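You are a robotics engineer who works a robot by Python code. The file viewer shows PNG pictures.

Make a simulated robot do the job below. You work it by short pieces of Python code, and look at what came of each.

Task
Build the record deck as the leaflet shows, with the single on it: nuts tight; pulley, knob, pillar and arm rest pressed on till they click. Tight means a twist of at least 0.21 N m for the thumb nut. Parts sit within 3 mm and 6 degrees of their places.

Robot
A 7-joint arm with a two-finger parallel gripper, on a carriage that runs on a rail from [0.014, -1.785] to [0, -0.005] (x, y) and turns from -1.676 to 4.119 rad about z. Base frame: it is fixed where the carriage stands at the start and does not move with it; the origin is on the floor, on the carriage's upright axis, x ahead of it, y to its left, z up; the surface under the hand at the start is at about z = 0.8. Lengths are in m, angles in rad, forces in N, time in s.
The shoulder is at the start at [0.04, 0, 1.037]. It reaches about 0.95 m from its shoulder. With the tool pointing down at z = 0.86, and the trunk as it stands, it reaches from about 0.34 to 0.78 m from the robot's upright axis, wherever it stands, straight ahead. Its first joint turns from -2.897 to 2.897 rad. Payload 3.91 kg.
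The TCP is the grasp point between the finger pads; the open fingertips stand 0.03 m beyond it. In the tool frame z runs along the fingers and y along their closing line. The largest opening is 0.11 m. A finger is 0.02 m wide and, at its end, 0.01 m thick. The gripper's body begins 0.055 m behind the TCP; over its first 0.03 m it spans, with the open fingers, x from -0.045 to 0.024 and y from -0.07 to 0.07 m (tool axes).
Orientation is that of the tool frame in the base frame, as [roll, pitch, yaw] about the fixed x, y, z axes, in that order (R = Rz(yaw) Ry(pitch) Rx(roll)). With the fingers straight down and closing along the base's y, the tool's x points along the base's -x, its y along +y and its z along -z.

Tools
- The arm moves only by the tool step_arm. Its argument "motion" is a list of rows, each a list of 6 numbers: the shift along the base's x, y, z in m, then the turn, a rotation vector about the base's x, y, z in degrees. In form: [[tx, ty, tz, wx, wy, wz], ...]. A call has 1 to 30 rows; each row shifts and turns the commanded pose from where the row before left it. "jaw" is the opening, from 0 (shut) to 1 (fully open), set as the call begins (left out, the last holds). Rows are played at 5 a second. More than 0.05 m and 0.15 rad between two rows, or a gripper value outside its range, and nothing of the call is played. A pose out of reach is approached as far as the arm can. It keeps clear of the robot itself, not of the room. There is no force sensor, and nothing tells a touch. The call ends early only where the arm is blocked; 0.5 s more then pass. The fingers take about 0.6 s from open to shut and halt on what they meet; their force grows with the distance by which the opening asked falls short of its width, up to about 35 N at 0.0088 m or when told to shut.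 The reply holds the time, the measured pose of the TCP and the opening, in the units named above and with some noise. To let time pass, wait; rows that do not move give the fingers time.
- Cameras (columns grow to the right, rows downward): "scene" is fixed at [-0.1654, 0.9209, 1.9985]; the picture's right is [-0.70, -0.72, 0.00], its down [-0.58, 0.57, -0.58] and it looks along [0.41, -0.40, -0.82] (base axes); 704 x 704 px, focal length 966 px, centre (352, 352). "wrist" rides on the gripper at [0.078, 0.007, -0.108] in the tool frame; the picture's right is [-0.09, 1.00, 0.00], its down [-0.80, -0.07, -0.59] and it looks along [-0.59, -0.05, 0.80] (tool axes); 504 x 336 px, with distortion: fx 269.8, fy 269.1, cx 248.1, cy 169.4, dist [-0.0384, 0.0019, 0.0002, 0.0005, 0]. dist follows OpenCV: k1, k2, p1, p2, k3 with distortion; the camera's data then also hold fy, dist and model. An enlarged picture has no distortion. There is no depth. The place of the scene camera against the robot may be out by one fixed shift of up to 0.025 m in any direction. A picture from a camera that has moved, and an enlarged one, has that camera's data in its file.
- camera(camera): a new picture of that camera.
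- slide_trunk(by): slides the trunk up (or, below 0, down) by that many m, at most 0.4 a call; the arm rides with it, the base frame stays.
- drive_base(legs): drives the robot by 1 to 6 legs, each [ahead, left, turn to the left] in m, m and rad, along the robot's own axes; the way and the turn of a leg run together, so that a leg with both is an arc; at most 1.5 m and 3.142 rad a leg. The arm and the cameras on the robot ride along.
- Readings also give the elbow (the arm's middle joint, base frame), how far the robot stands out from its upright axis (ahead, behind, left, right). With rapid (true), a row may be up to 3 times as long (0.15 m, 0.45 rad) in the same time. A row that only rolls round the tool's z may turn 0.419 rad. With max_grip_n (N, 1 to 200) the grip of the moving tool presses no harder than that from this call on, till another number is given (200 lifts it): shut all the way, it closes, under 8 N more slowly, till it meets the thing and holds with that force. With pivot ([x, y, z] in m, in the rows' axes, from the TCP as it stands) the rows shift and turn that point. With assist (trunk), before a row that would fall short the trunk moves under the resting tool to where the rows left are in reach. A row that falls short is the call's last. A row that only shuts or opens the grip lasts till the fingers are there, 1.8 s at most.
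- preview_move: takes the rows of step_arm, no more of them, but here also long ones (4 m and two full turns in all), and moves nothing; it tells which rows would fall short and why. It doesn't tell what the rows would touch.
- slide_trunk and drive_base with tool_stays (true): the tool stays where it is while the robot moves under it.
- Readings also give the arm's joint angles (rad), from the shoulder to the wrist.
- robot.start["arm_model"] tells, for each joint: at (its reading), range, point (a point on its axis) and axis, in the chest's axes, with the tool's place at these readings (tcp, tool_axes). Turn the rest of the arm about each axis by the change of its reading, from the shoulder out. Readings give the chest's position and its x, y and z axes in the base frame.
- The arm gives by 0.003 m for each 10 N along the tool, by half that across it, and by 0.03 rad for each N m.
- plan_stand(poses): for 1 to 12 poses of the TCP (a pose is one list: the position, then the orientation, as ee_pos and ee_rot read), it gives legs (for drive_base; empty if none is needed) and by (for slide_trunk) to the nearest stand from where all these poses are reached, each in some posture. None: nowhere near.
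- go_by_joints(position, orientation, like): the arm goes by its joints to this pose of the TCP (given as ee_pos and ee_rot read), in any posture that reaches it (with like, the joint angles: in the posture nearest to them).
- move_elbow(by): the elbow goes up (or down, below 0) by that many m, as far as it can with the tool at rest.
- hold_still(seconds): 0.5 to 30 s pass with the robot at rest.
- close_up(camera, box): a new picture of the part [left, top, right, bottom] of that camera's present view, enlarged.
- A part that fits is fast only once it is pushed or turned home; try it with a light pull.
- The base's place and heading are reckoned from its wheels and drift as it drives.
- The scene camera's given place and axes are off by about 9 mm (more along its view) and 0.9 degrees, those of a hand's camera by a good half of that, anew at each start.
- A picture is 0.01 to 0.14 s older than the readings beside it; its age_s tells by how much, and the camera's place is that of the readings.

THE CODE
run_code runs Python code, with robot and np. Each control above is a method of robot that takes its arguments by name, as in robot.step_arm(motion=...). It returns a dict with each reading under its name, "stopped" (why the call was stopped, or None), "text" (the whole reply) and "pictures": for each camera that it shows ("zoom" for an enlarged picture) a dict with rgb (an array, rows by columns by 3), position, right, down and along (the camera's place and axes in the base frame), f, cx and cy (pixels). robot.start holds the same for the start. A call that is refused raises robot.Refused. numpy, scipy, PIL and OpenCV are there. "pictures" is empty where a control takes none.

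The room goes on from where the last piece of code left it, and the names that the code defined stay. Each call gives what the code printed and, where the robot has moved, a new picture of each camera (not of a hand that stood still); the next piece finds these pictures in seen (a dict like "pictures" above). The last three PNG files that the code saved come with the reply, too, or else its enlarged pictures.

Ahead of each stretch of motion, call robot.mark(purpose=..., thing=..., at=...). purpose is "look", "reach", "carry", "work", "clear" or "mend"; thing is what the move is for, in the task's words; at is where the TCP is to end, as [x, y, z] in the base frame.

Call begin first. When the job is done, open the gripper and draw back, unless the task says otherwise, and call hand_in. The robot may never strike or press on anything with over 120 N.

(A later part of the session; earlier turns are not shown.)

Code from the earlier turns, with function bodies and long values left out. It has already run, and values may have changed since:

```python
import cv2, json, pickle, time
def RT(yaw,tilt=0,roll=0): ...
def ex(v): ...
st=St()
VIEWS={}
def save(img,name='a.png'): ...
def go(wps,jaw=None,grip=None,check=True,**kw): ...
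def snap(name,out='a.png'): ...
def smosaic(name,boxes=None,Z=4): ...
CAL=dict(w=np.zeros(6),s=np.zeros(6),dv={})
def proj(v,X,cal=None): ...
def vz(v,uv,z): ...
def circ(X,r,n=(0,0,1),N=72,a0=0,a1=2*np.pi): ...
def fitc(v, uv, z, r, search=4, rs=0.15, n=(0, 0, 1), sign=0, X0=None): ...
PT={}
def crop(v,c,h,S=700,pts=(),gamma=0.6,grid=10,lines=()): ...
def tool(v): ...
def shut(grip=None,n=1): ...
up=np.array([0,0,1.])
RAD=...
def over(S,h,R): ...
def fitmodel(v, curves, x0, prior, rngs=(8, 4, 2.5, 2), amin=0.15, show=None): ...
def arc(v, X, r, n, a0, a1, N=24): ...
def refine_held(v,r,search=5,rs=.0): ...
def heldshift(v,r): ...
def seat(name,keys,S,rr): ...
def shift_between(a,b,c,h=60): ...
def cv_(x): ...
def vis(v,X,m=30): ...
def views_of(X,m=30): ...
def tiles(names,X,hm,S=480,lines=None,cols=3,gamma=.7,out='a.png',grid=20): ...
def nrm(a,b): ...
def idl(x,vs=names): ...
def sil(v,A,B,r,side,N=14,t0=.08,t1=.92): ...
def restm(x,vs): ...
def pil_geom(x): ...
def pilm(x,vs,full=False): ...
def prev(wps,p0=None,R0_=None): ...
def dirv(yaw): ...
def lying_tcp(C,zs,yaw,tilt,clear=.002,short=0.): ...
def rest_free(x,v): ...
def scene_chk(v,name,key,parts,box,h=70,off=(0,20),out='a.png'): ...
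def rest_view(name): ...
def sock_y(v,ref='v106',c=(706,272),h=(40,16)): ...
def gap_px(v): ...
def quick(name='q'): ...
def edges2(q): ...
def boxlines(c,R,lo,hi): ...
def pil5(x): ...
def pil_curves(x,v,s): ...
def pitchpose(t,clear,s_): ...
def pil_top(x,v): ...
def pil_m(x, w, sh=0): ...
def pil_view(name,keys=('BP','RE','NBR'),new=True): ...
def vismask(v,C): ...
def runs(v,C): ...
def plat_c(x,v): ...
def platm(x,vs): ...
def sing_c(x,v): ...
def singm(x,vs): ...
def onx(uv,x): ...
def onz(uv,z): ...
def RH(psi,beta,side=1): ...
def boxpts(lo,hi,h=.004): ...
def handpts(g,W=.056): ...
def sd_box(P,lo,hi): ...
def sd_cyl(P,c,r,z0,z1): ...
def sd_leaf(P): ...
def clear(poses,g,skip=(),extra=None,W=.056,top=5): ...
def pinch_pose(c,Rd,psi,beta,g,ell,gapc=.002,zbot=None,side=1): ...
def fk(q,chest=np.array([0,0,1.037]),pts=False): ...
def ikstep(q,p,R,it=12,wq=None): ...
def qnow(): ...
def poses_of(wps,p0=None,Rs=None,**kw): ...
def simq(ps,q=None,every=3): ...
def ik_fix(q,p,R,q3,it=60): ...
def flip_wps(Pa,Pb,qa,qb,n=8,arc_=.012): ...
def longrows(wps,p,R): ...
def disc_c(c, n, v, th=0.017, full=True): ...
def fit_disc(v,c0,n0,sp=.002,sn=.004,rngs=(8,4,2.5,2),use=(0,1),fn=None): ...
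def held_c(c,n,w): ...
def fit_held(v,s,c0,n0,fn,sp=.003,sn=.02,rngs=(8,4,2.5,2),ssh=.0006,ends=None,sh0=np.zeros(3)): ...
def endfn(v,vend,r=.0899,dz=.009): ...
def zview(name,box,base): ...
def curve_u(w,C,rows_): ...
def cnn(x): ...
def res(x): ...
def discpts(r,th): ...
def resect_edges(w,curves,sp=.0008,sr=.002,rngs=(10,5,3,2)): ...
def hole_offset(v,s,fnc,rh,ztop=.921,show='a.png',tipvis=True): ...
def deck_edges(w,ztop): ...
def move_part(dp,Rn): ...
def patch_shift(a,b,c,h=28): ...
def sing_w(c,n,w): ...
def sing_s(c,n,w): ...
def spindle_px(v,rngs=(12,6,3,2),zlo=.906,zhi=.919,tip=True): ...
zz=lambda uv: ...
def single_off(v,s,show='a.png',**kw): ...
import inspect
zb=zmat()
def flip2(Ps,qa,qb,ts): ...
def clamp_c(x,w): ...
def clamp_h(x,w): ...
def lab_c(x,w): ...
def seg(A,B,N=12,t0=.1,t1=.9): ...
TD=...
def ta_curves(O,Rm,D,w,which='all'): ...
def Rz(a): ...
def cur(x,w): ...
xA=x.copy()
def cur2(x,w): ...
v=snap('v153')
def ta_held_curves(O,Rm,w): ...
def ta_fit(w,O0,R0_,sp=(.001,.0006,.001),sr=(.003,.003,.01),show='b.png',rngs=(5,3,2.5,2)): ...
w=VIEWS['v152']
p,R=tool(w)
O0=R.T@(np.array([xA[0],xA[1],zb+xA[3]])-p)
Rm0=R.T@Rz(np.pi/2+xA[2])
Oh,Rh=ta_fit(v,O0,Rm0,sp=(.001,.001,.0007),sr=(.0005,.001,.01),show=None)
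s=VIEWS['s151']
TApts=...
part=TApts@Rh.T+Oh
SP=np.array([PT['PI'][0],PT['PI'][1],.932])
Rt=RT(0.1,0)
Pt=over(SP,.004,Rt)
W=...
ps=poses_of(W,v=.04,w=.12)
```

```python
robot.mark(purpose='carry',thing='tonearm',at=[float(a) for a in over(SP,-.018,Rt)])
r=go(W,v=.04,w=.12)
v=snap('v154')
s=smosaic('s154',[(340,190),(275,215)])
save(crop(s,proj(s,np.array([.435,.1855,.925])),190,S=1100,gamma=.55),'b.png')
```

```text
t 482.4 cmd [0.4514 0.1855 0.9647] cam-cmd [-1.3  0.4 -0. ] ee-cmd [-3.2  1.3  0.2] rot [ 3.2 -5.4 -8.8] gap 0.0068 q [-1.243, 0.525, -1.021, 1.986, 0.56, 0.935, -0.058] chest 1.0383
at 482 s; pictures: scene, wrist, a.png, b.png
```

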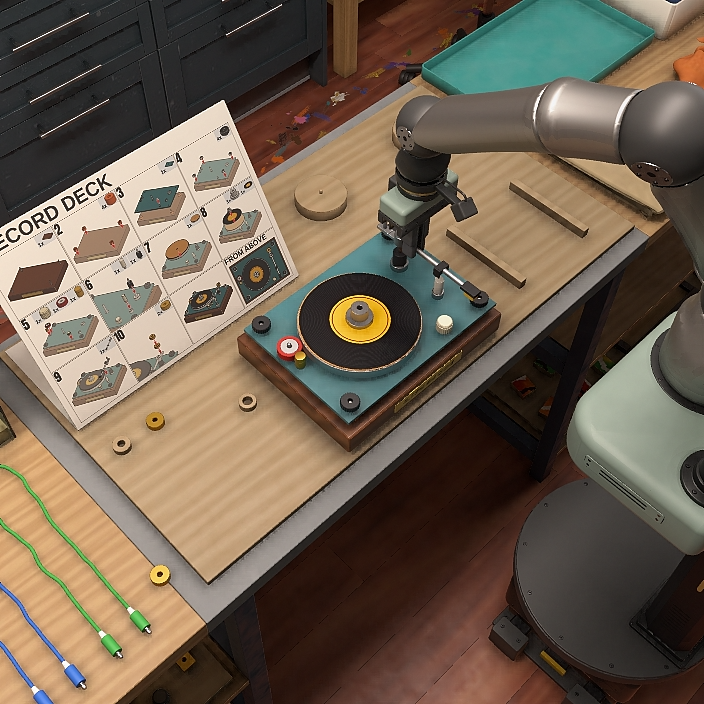

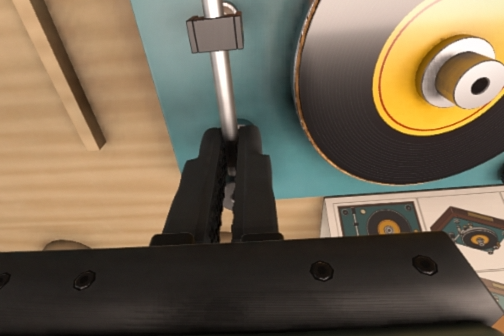

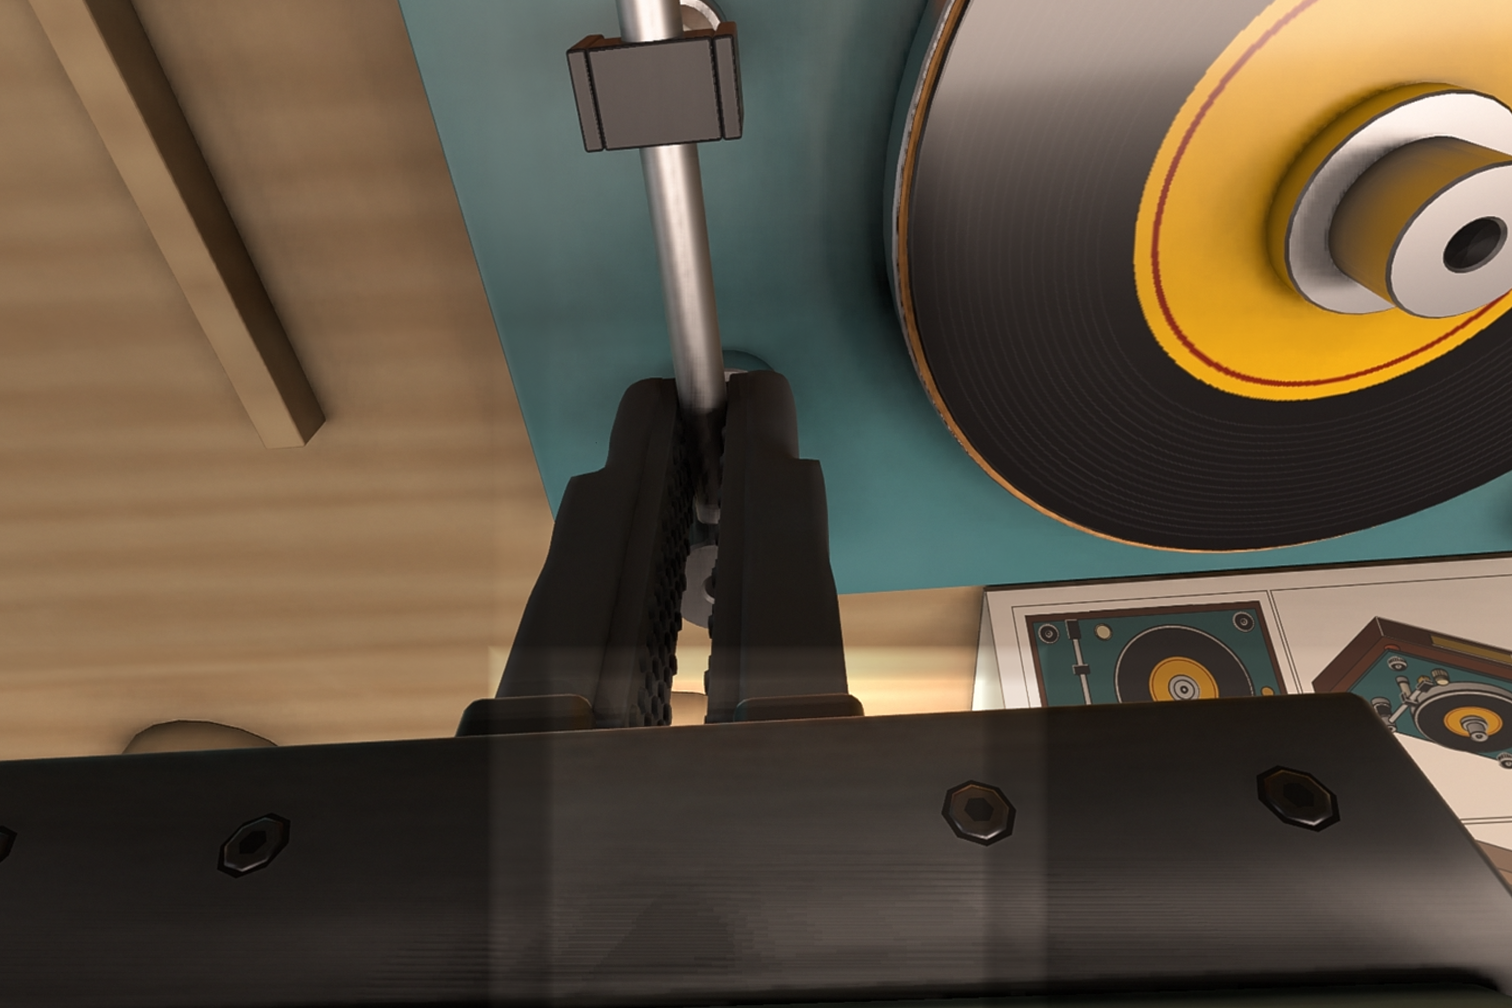

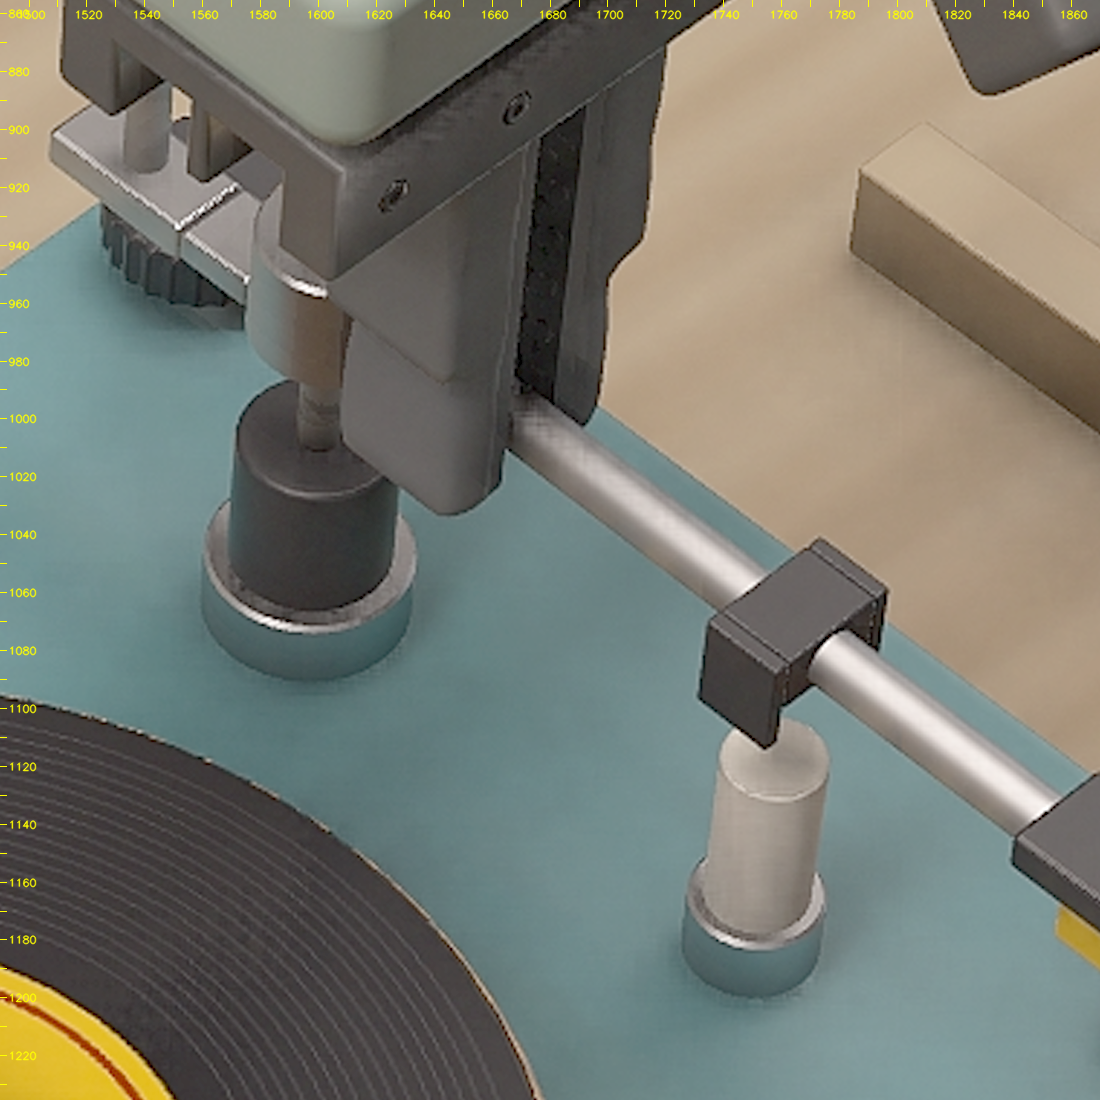

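```python
ZP=.8814
ws=[VIEWS[k] for k in ('v147','v148','v149','v150')]
w=ws[0]; print([np.round(vz(w,uv,ZP),4) for uv in [(0,368),(60,498),(250,611),(380,620),(940,652)]])
def eR(x,xs): return np.c_[xs,x[0]+x[1]*(xs-.48),np.full(len(xs),ZP)]
def eB(x,ys): return np.c_[x[2]-x[1]*(ys-.25),ys,np.full(len(ys),ZP)]
def curE(x):
    out=[]
    for w in ws[:3]:
        out+=[(w,eB(x,np.linspace(.19,.225,14))),(w,eB(x,np.linspace(.385,.395,6)))]
    for w in ws[:2]: out.append((w,eR(x,np.linspace(.49,.505,10))))
    return out
x0=np.array([.1345,.001,.5455])
x=fitmodel(None,curE,x0,lambda x:(x-x0)/np.array([.003,.0005,.003]),rngs=(12,6,3,2)); print(x); xE=x
save(np.hstack([crop(w,(200,520),230,S=700,lines=[proj(w,c) for ww,c in curE(x) if ww is w]+[proj(w,circ(PT['DsockP'],.0138)),proj(w,circ(np.r_[PT['DsockP'][:2],ZP],.0143))]),crop(w,(80,90),100,S=700,lines=[proj(w,circ(PT['DsockR'],.0086))])]),'a.png')
```

```text
[array([0.4638, 0.1357, 0.8814]), array([0.5042, 0.1337, 0.8814]), array([0.5442, 0.1743, 0.8814]), array([0.5447, 0.2138, 0.8814]), array([0.5436, 0.3919, 0.8814])]
edge med px 0.24 inl 0.96 sd [0.04 0.39 0.04]
[0.1318 0.0009 0.5451]
at 482 s; pictures: a.png
```

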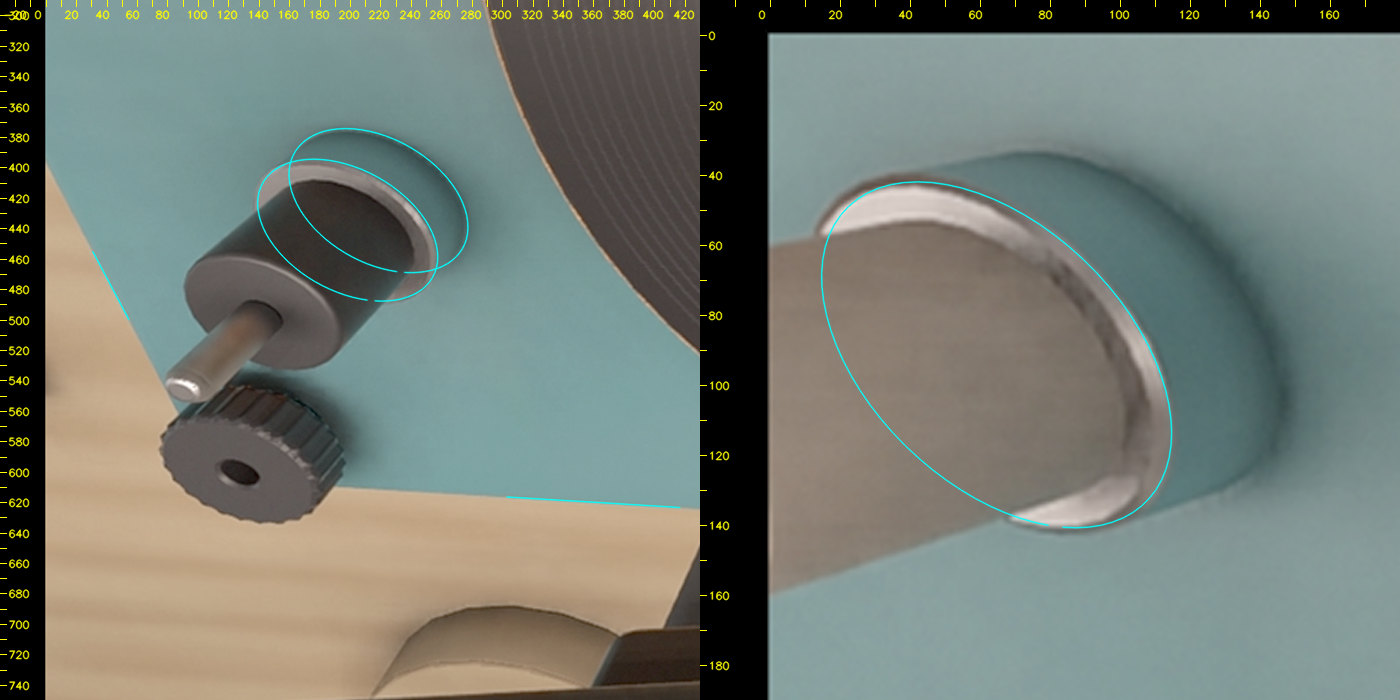

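```python
LC=np.array([.4300,.3132,.9046])
def ok_px(w,C,f):
    u=proj(w,C); m=f(u)&(u[:,0]>14)&(u[:,0]<1498)&(u[:,1]>6); return m
def longest(m):
    idx=np.where(m)[0]
    if len(idx)==0: return idx
    g=np.split(idx,np.where(np.diff(idx)>1)[0]+1); return max(g,key=len)
def ta_joint(v,s,O0,R0_,show=True,hubvis=True,restvis=True):
    nm=v['name']; CAL['dv'].pop(nm,None)
    def state(x):
        CAL['dv'][nm]=x[:6]; p,R=tool(v); return p+R@(O0+x[6:9]),R@R0_@ex(x[9:12])
    D=TD
    def wc(x):
        O,Rm=state(x); e=np.array([xE[0]+x[12],xE[1],xE[2]+x[13]]); C={}
        hc=ta_held_curves(O,Rm,v)
        for i,c in enumerate(hc[:8]): C[f'h{i}']=c
        C['hub']=hc[8][0]
        C['eR']=eR(e,np.linspace(.385,.50,40)); C['eB']=eB(e,np.linspace(.21,.25,20))
        C['lab']=arc(v,LC,.0441,up,-110,110,50)
        C['sR']=arc(v,PT['DsockR'],.0089,up,-180,180,120)
        C['sP']=arc(v,np.r_[PT['DsockP'][:2],ZP],.0141,up,-90,90,60)
        return C
    def sc(x):
        O,Rm=state(x); sh=x[14]*np.array(s['right'])+x[15]*np.array(s['down']); O=O+sh; T=lambda a,b,c:O+Rm@np.array([a,b,c]); n=Rm[:,2]; C={}
        A=ta_curves(O,Rm,D,s)
        for sd_ in(1,-1):
            C[f't{sd_}']=sil(s,T(.045,0,D['zt']),T(.068,0,D['zt']),D['rt'],sd_,N=10); C[f'u{sd_}']=sil(s,T(.095,0,D['zt']),T(.118,0,D['zt']),D['rt'],sd_,N=10)
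            C[f'p{sd_}']=sil(s,np.r_[PT['PI'][:2],.897]+sh,np.r_[PT['PI'][:2],.908]+sh,.0109,sd_,N=8)
            C[f'r{sd_}']=sil(s,np.r_[PT['RE'][:2],.896]+sh,np.r_[PT['RE'][:2],.909]+sh,.0070,sd_,N=8)
        C['pb']=arc(s,np.r_[PT['PI'][:2],ZP]+sh,.0141,up,-60,60,14); C['rb']=arc(s,np.r_[PT['RE'][:2],ZP]+sh,.0091,up,-60,60,10)
        C['back']=A['back']; C['side']=A['side1']
        C['cv']=seg(T(D['sd']-D['sl'],-D['sw'],0),T(D['sd']-D['sl'],-D['sw'],D['sh']),8); C['cv2']=seg(T(D['sd']+D['sl'],D['sw'],0),T(D['sd']+D['sl'],D['sw'],D['sh']),8)
        C['ch']=seg(T(D['sd']-D['sl'],-D['sw'],0),T(D['sd']+D['sl'],-D['sw'],0),8)
        if hubvis:
            a,b=[sil(s,T(0,0,.001),T(0,0,.012),.0109,k,N=10) for k in(1,-1)]; C['hs']=a if proj(s,a)[0,0]<proj(s,b)[0,0] else b
            a,b=arc(s,O,.0107,n,-70,-15,10),arc(s,O,.0107,n,15,70,10); C['hb']=a if proj(s,a)[0,0]<proj(s,b)[0,0] else b
        return C
    x0=np.zeros(16); C=wc(x0)
    M={'hub':lambda u:(u[:,0]>688)&(u[:,0]<706)&(u[:,1]>605),'eR':lambda u:u[:,1]<470,'eB':lambda u:(u[:,0]>855)&(u[:,0]<975)&(u[:,1]<680),'lab':lambda u:u[:,1]>20,
       'sR':lambda u:(u[:,0]>692)&(u[:,1]<20)&restvis,'sP':lambda u:(u[:,0]>730)&(u[:,1]<362)}
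    ms={k:(longest(ok_px(v,c,M[k])) if k in M else np.arange(len(c))) for k,c in C.items()}
    def cur(x): return [(v,c[ms[k]]) for k,c in wc(x).items() if len(ms[k])>=4]+[(s,c) for c in sc(x).values()]
    sg=np.r_[[.0008]*3,[.002]*3,.0004,.0004,.0003,.002,.002,.004,.0004,.0004,.0005,.0005]
    x=fitmodel(None,cur,x0,lambda x:x/sg,rngs=(6,4,2.5,2),amin=.08)
    O,Rm=state(x); print(np.round(x*1e3,2))
    sad=O+.080*Rm[:,0]
    print('hub-pillar',np.round((O-PT['PI'])*1e3,2),'saddle-rest',np.round((sad-np.r_[PT['RE'][:2],PT['PI'][2]])*1e3,2),'n',np.round(np.degrees(Rm[:2,2]),2))
    if show:
        L=cur(x); lw=[proj(v,c) for w,c in L if w is v]; ls=[proj(s,c) for w,c in L if w is s]
        save(np.vstack([np.hstack([crop(v,(690,70),80,S=600,lines=lw,gamma=.55),crop(v,(730,370),80,S=600,lines=lw,gamma=.5)]),np.hstack([crop(s,proj(s,PT['PI']),70,S=600,lines=ls,gamma=.55),crop(s,proj(s,PT['RE']),85,S=600,lines=ls,gamma=.55)])]),'a.png')
    return O,Rm,x
O,Rm,x=ta_joint(v,s,Oh,Rh)
```

```text
edge med px 0.25 inl 0.86 sd [0.16 0.28 0.21 1.61 1.24 0.63 0.07 0.07 0.08 5.62 2.09 0.95 0.15 0.14 0.05 0.06]
[  0.37  -1.46  -0.85  10.25   3.7    5.3   -0.6    0.09   0.21 -13.67  16.25   2.91   0.86  -1.01   0.16  -0.09]
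hub-pillar [-0.62  0.87 20.6 ] saddle-rest [-0.47  0.51 19.38] n [-0.87 -1.77]
at 482 s; pictures: a.png
```

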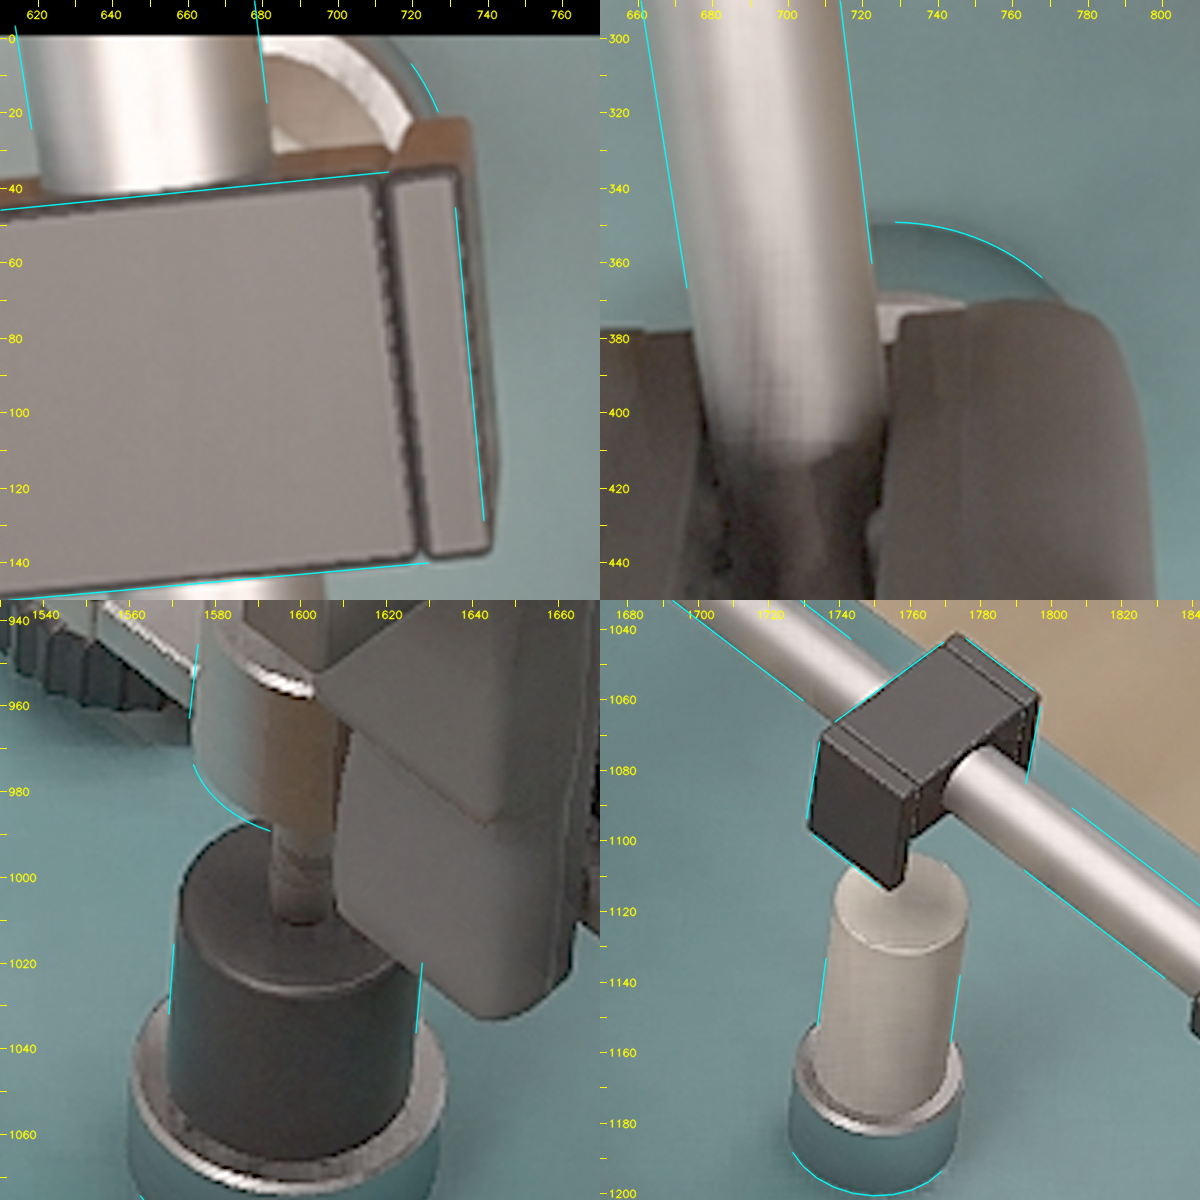

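```python
def hard(r):
    r=np.atleast_1d(r); return np.repeat(r/5,25)
src=inspect.getsource(ta_joint).replace("lambda x:x/sg","lambda x:hard(x/sg)").replace("C['sR']=arc(v,PT['DsockR'],.0089,up,-180,180,120)","C['sR']=arc(v,np.r_[PT['DsockR'][:2],ZP],.0091,up,-180,180,120)").replace("(u[:,0]>692)&(u[:,1]<20)","(u[:,0]>700)&(u[:,1]<19)")
exec(src); ta_joint_src=src
Oh2,Rh2=ta_fit(v,Oh,Rh,sp=(.0005,.0005,.0005),sr=(.0005,.01,.01),show=None)
O,Rm,x=ta_joint(v,s,Oh,Rh)
```

```text
edge med px 0.48 inl 0.65 sd [0.06 0.03 0.08 0.56 1.85 0.44]
dO mm [-0.51  0.32  1.11] rot deg [0.01 0.37 0.49]
edge med px 0.25 inl 0.81 sd [0.14 0.27 0.15 1.47 0.92 0.69 0.06 0.06 0.07 1.95 1.65 0.84 0.12 0.12 0.05 0.06]
[-0.19  0.23 -0.84  2.17  1.43  1.39 -0.22  0.05 -0.01 -0.5   6.58  0.92  0.76 -0.92  0.15 -0.1 ]
hub-pillar [-1.28  1.   21.12] saddle-rest [-1.13  1.09 20.49] n [-0.45 -0.56]
at 482 s; pictures: a.png
```

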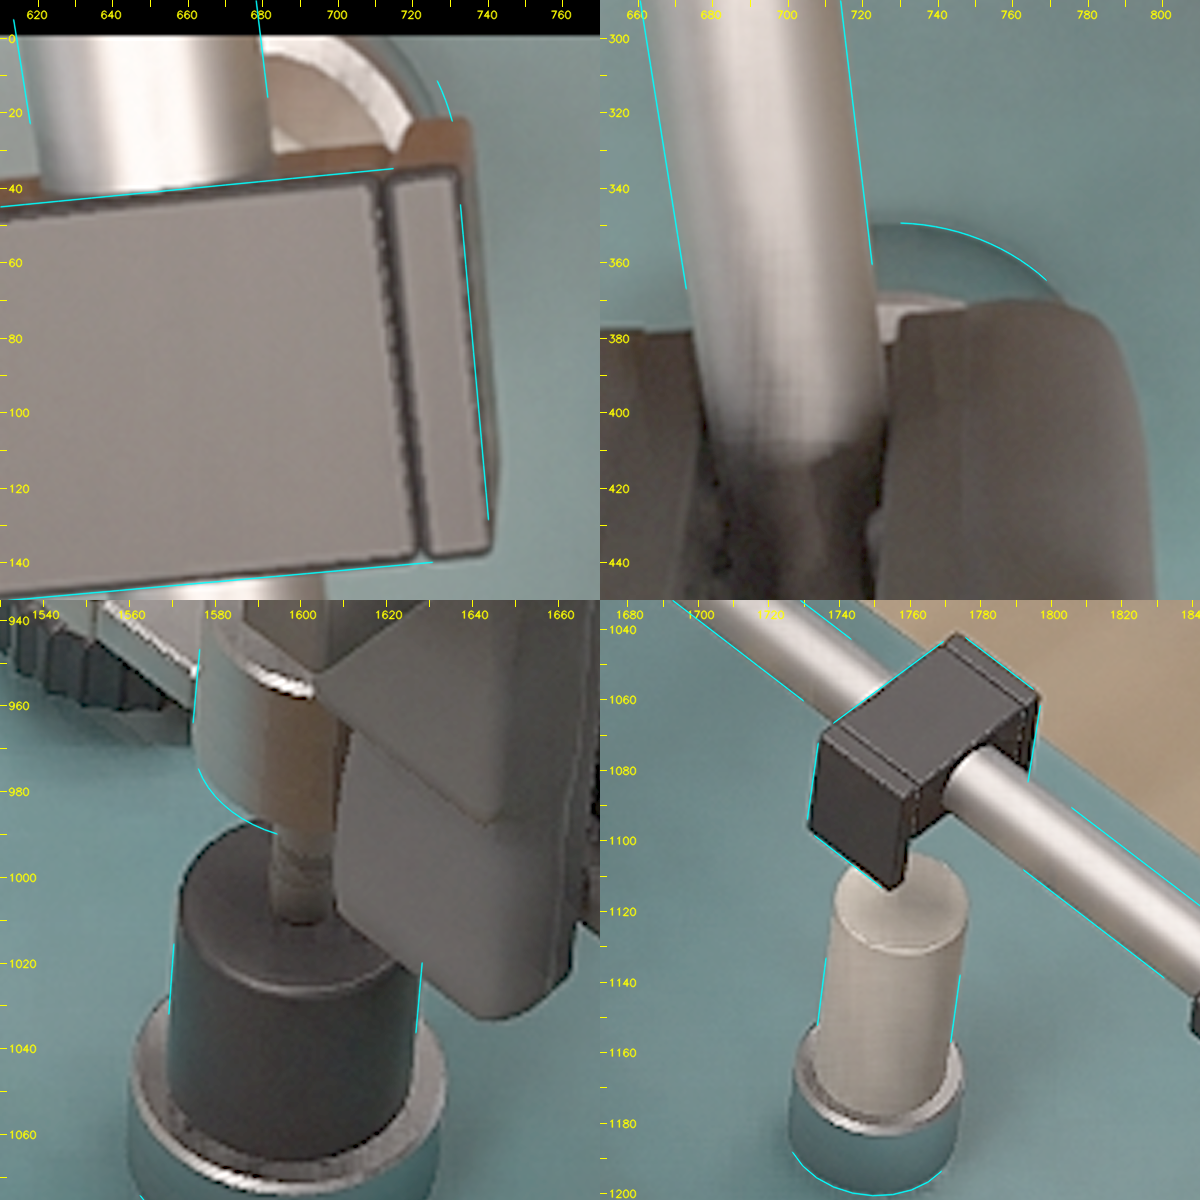

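```python
ls=[proj(v,circ(PT['DsockR'],.0086)),proj(v,circ(PT['DsockR'],.007)),proj(v,circ(np.r_[PT['DsockR'][:2],ZP],.0091))]
lp=[proj(v,circ(PT['DsockP'],.0138)),proj(v,circ(np.r_[PT['DsockP'][:2],ZP],.0141))]
lc=[proj(v,circ(LC,.0441)),proj(v,circ(np.array([.4302,.3138,.9308]),.0046)),proj(v,circ(np.array([.4302,.3138,.9308]),.0123))]
le=[proj(v,eR(xE,np.linspace(.385,.5,30))),proj(v,eB(xE,np.linspace(.2,.26,30)))]
save(np.vstack([np.hstack([crop(v,(700,30),45,S=600,lines=ls,gamma=.55),crop(v,(745,370),45,S=600,lines=lp,gamma=.5)]),np.hstack([crop(v,(1320,230),200,S=600,lines=lc),crop(v,(700,330),320,S=600,lines=le)])]),'a.png')
```

```text
at 482 s; pictures: a.png
```

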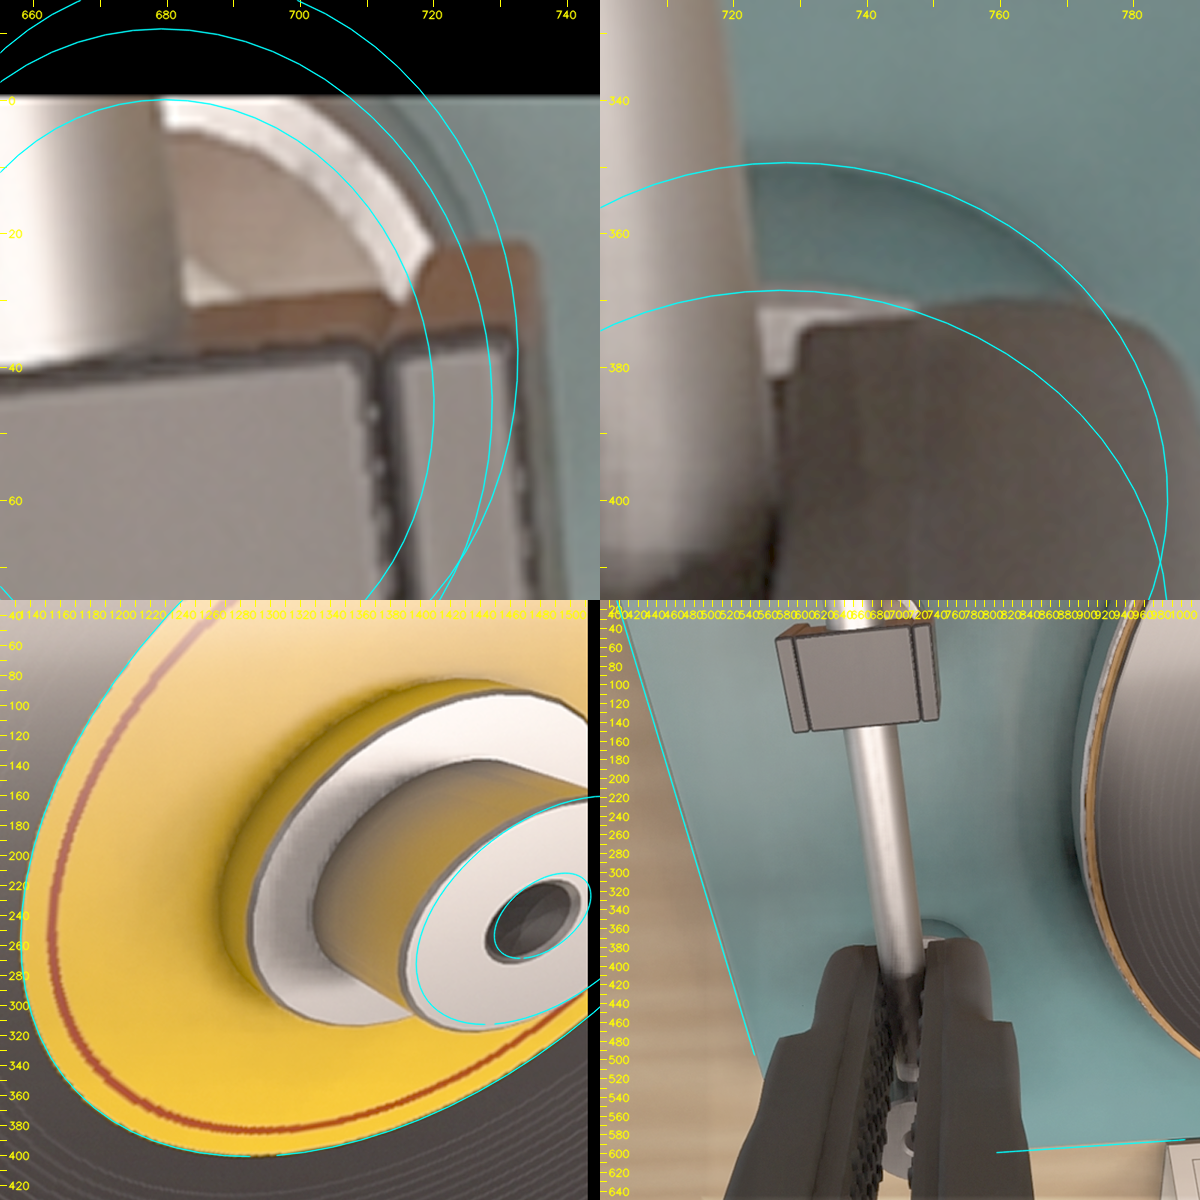

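```python
src=ta_joint_src.replace("C['lab']=arc(v,LC,","C['sB']=arc(v,PT['DsockR'],.0071,up,-180,180,160)\n        C['lab']=arc(v,LC+np.r_[x[16:18],0],").replace("np.zeros(16)","np.zeros(18)").replace(".0005,.0005]",".0005,.0005,.0006,.0006]").replace("'sR':lambda","'sB':lambda u:(u[:,0]>688)&(u[:,1]<29)&restvis,'sR':lambda").replace("(u[:,1]>6)","(u[:,1]>3)").replace("x0=np.zeros(18);","x0=np.zeros(18) if xi is None else xi.copy();").replace("restvis=True)","restvis=True,xi=None)")
exec(src); ta_joint_src2=src
xi=np.r_[x,0,0]; xi[0]-=.0005; xi[1]+=.0006; xi[16]=-.0004; xi[17]=.0005
O,Rm,x2=ta_joint(v,s,Oh,Rh,xi=xi)
```

```text
edge med px 0.25 inl 0.82 sd [0.16 0.25 0.16 1.52 0.97 1.02 0.06 0.06 0.07 1.98 1.85 0.92 0.12 0.14 0.04 0.06 0.16 0.09]
[-1.07  1.65  0.51 -2.5  -0.06  0.8  -0.24  0.09  0.02 -0.98  7.87  0.97  0.67 -0.15  0.14 -0.08 -0.11  1.12]
hub-pillar [-1.93  1.77 22.62] saddle-rest [-1.79  1.89 21.77] n [-0.61 -0.32]
at 482 s; pictures: a.png
```

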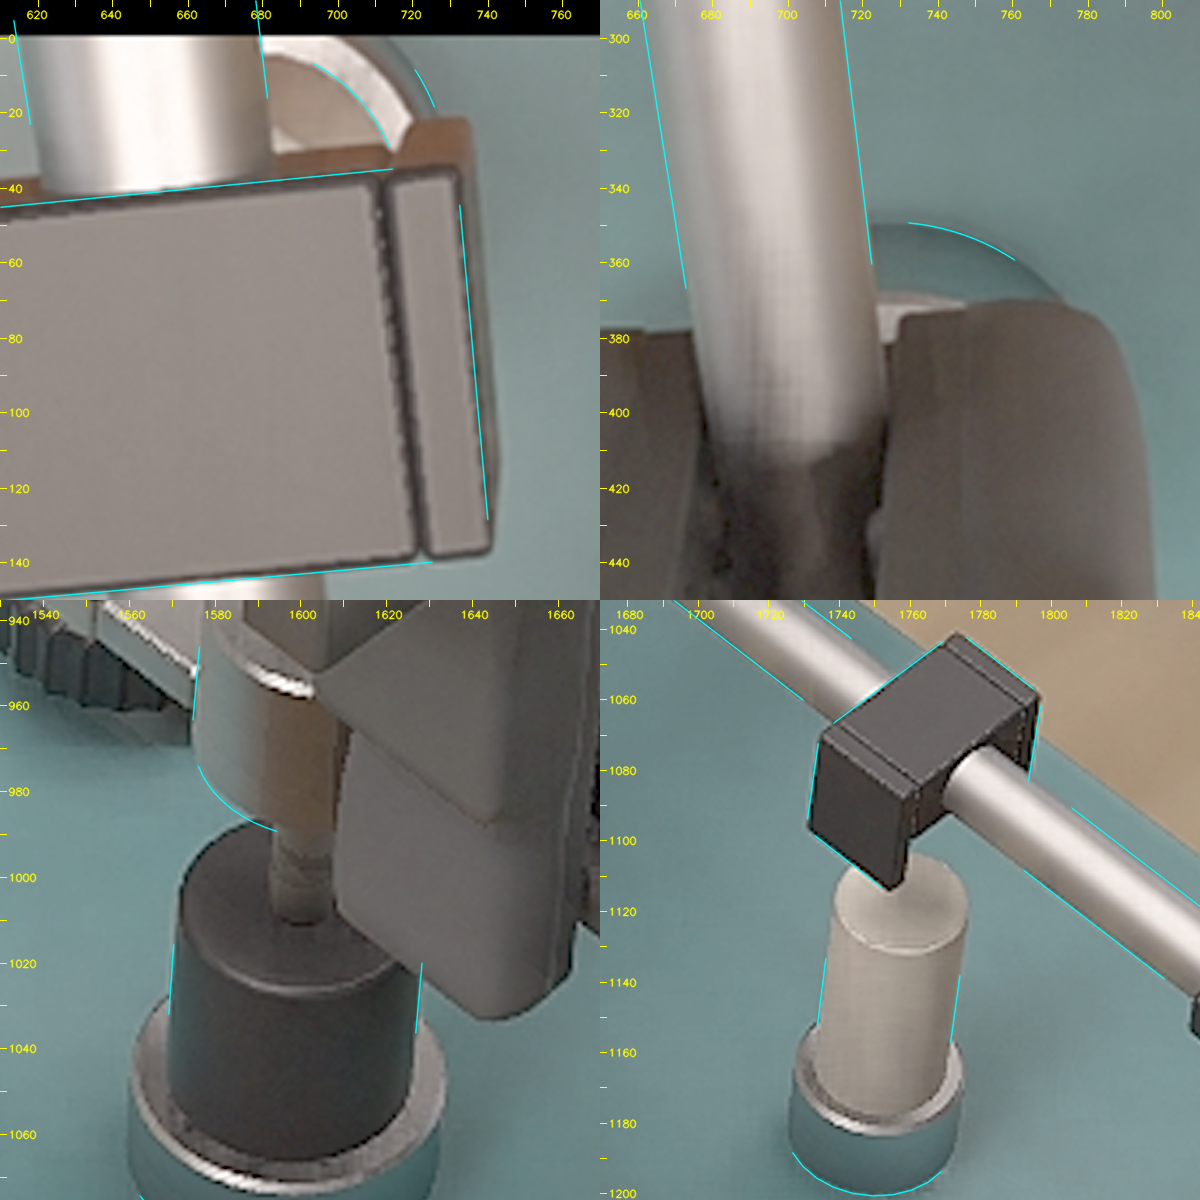

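```python
r=go([(st.p+np.array([.0015,-.00135,-.0027]),Rt)],v=.004)
v=snap('v155',None); s=smosaic('s155',[(340,190)])
xi=x2.copy(); xi[:6]*=.6
O,Rm,x3=ta_joint(v,s,Oh,Rh,xi=xi)
```

```text
t 482.9 cmd [0.4529 0.1842 0.962 ] cam-cmd [-1.8  0.2  0.6] ee-cmd [-2.9  0.7  0.4] rot [ 0.9 -3.  -9.7] gap 0.0068 q [-1.23, 0.531, -1.012, 1.986, 0.565, 0.93, -0.066] chest 1.0383
edge med px 0.25 inl 0.83 sd [0.16 0.24 0.18 1.47 1.   1.02 0.07 0.06 0.07 2.01 2.16 1.02 0.13 0.12 0.05 0.05 0.16 0.08]
[-0.71  1.27 -0.65 -1.15 -2.81  0.11 -0.32  0.15  0.08 -1.49 11.46  2.67  0.07 -0.2   0.17 -0.08 -0.01  0.91]
hub-pillar [-0.25 -0.05 19.54] saddle-rest [-0.11  0.06 18.38] n [-0.83 -0.29]
at 483 s; pictures: scene, wrist, a.png
```

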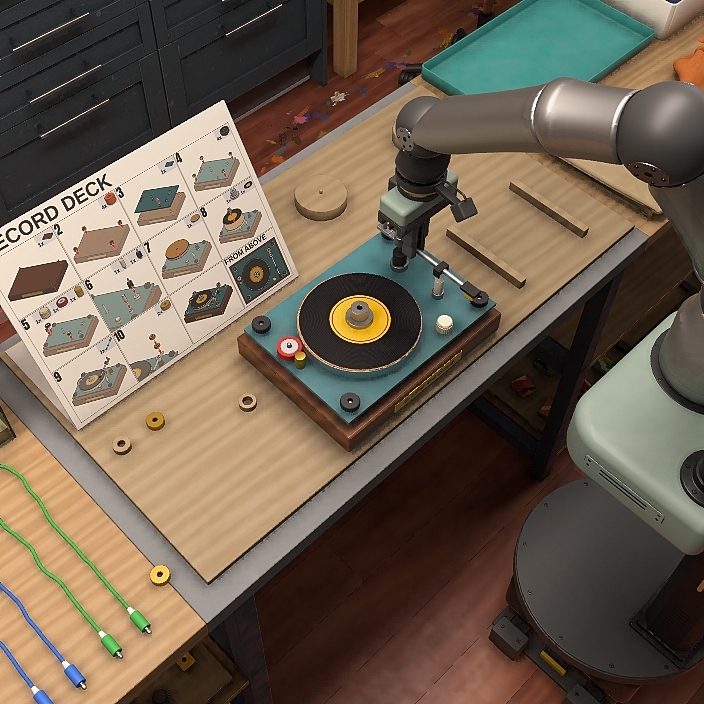

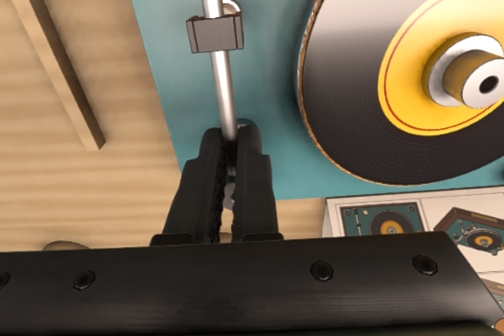

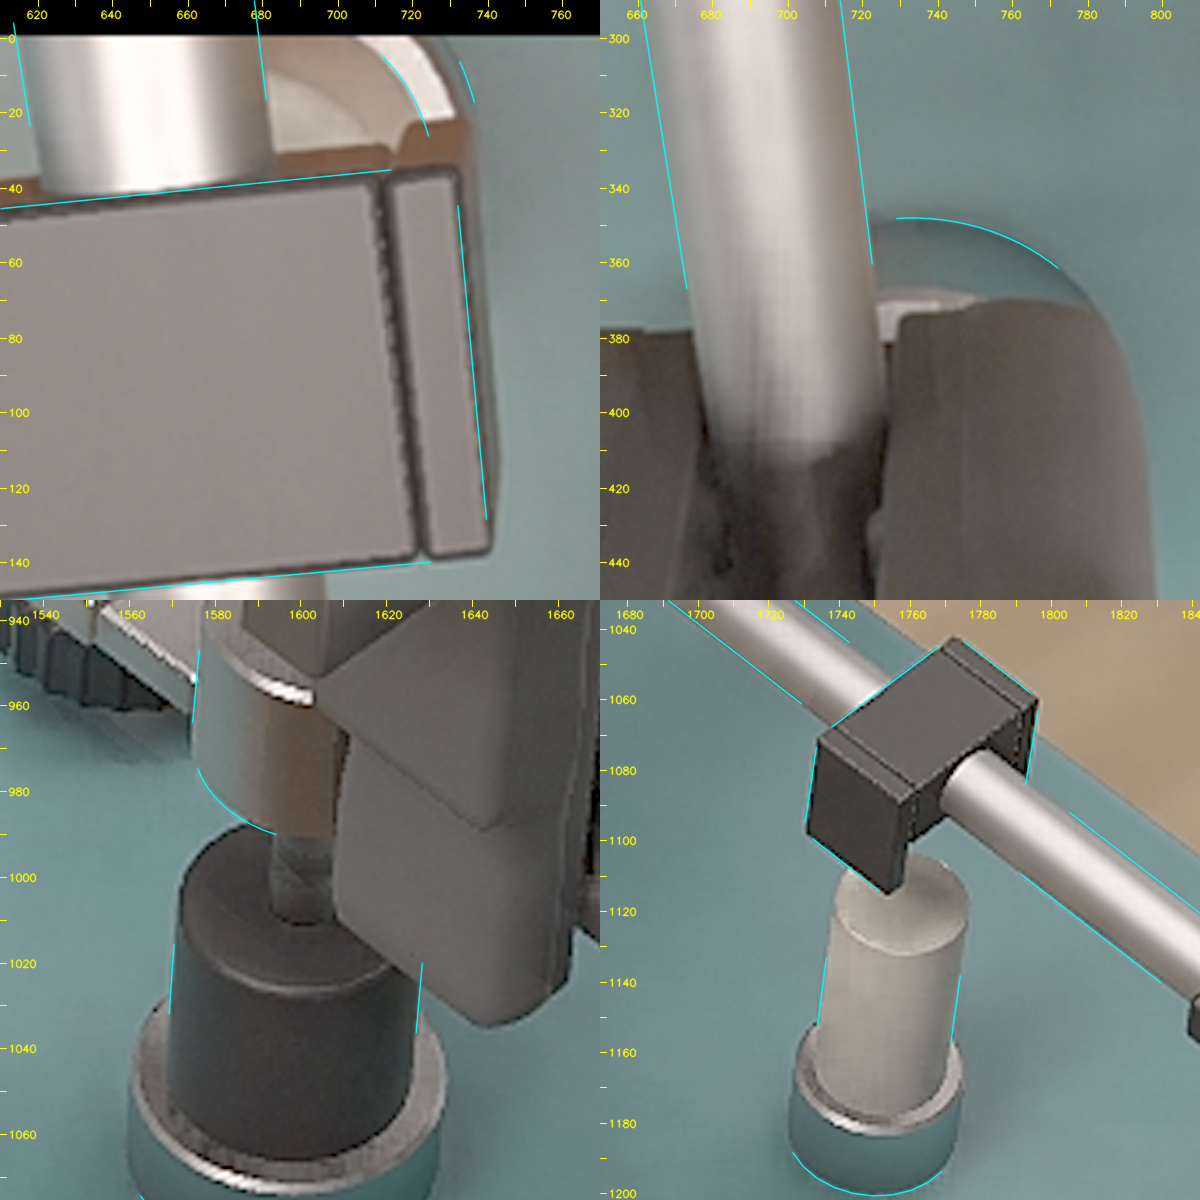

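```python
r=go([(st.p+np.array([0,0,-.0058]),Rt)],v=.002)
v=snap('v156',None); s=smosaic('s156',[(340,190)])
xi=x3.copy(); xi[:6]*=.6
O,Rm,x4=ta_joint(v,s,Oh,Rh,xi=xi)
```

```text
t 484.0 cmd [0.4529 0.1842 0.9562] cam-cmd [-2.7  1.3  0.6] ee-cmd [-3.  -0.1 -0. ] rot [  4.   -5.5 -11. ] gap 0.0068 q [-1.22, 0.538, -1.0, 1.995, 0.578, 0.916, -0.077] chest 1.0383
edge med px 0.24 inl 0.82 sd [0.18 0.26 0.18 1.61 1.18 1.09 0.07 0.07 0.07 1.98 2.04 0.99 0.15 0.22 0.06 0.05 0.17 0.09]
[ 0.37 -0.39 -1.21 -2.77 -0.43  1.99 -0.29  0.09  0.   -0.99  9.27  1.14  0.32 -0.23  0.2  -0.11 -0.12  1.05]
hub-pillar [-0.29 -0.7  13.06] saddle-rest [-0.15 -0.51 12.06] n [-0.72 -0.34]
at 484 s; pictures: scene, wrist, a.png
```

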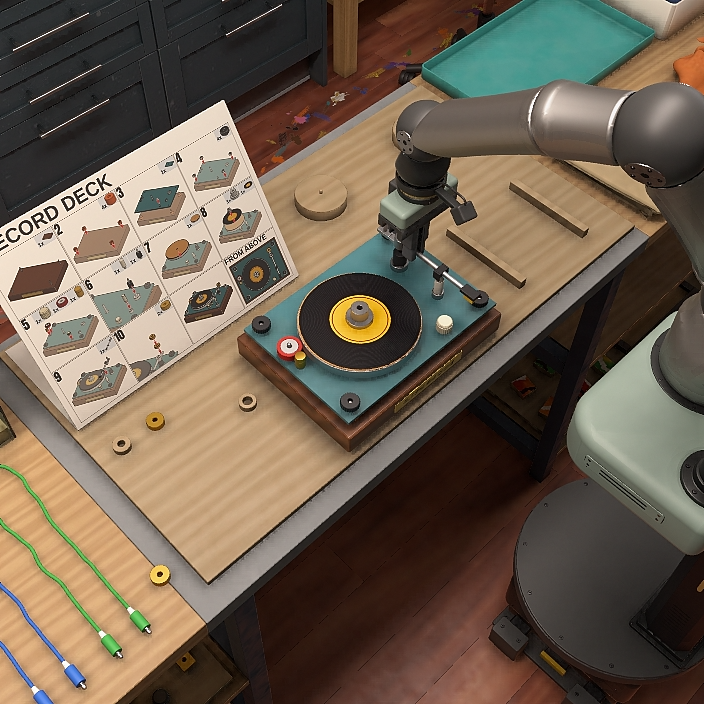

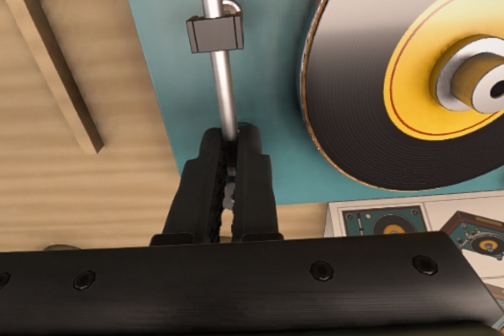

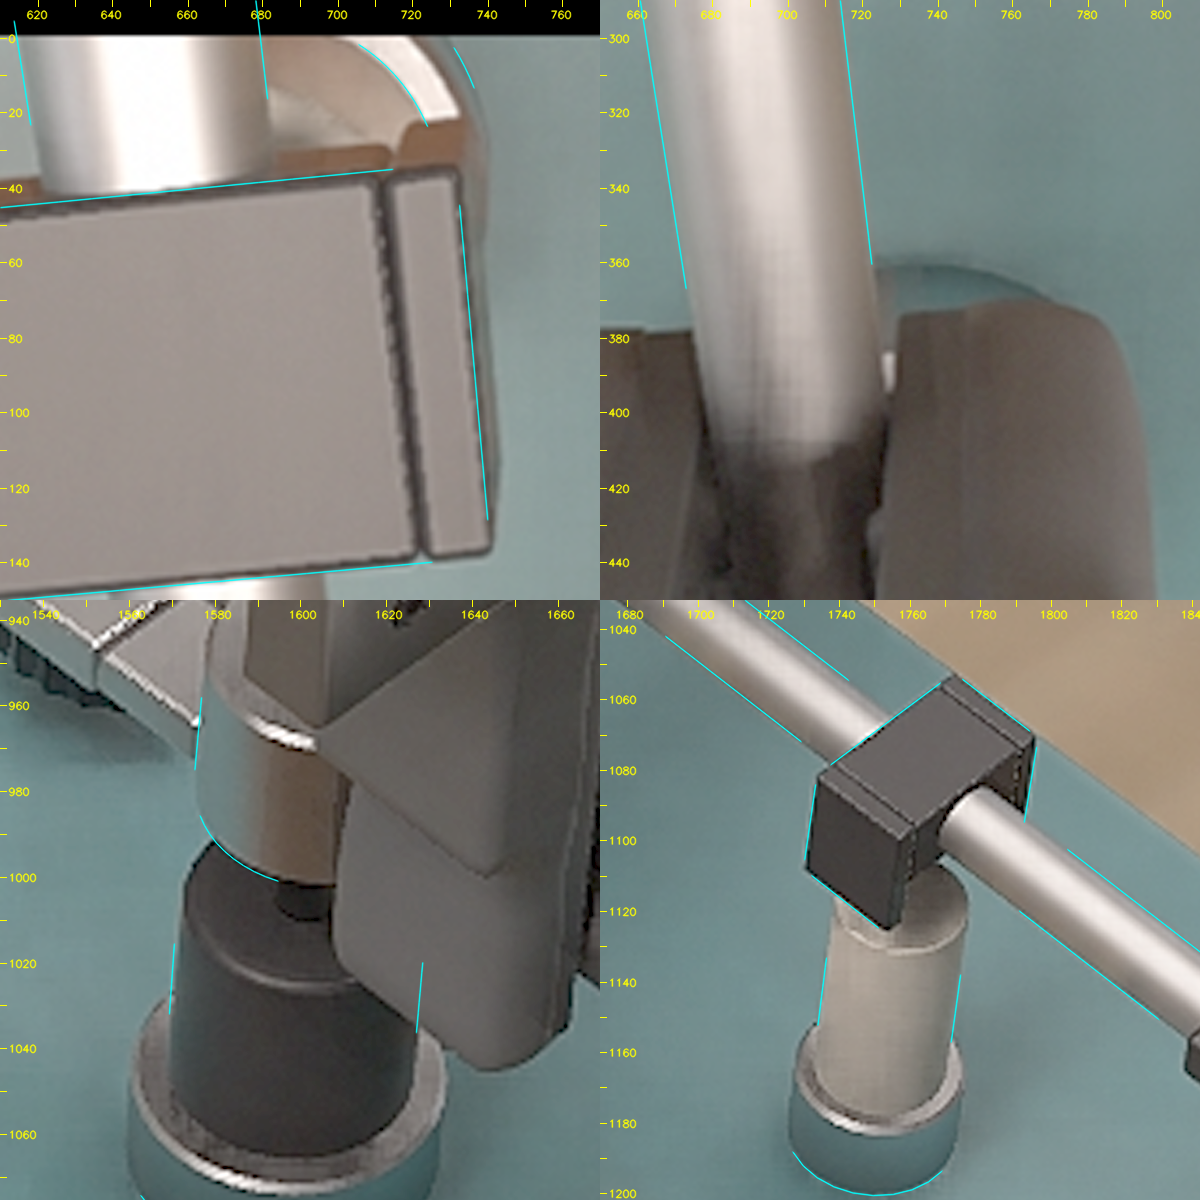

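```python
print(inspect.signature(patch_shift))
s1=VIEWS['s155']; c=proj(s,PT['PI'])+(0,25)
save(np.hstack([crop(w,c,55,S=700,gamma=.5) for w in (s1,s)]),'a.png')
def pshift(a,b,c,hw,hh):
    x,y=int(c[0]),int(c[1]); A=a['rgb'][y-hh:y+hh,x-hw:x+hw].mean(2).astype(np.float32); B=b['rgb'][y-hh:y+hh,x-hw:x+hw].mean(2).astype(np.float32)
    M=np.eye(2,3,dtype=np.float32); cc,M=cv2.findTransformECC(A,B,M,cv2.MOTION_TRANSLATION,(3,100,1e-6),None,3); return np.round(M[:,2],2),round(cc,3)
print('pillar top edge',pshift(s1,s,(1586,1018),18,10),'socket',pshift(s1,s,(1596,1078),36,14),'rest',pshift(s1,s,(1754,1165),30,25))
```

```text
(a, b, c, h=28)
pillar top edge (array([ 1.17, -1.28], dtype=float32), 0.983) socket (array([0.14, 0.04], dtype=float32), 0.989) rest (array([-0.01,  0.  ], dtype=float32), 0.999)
at 484 s; pictures: a.png
```

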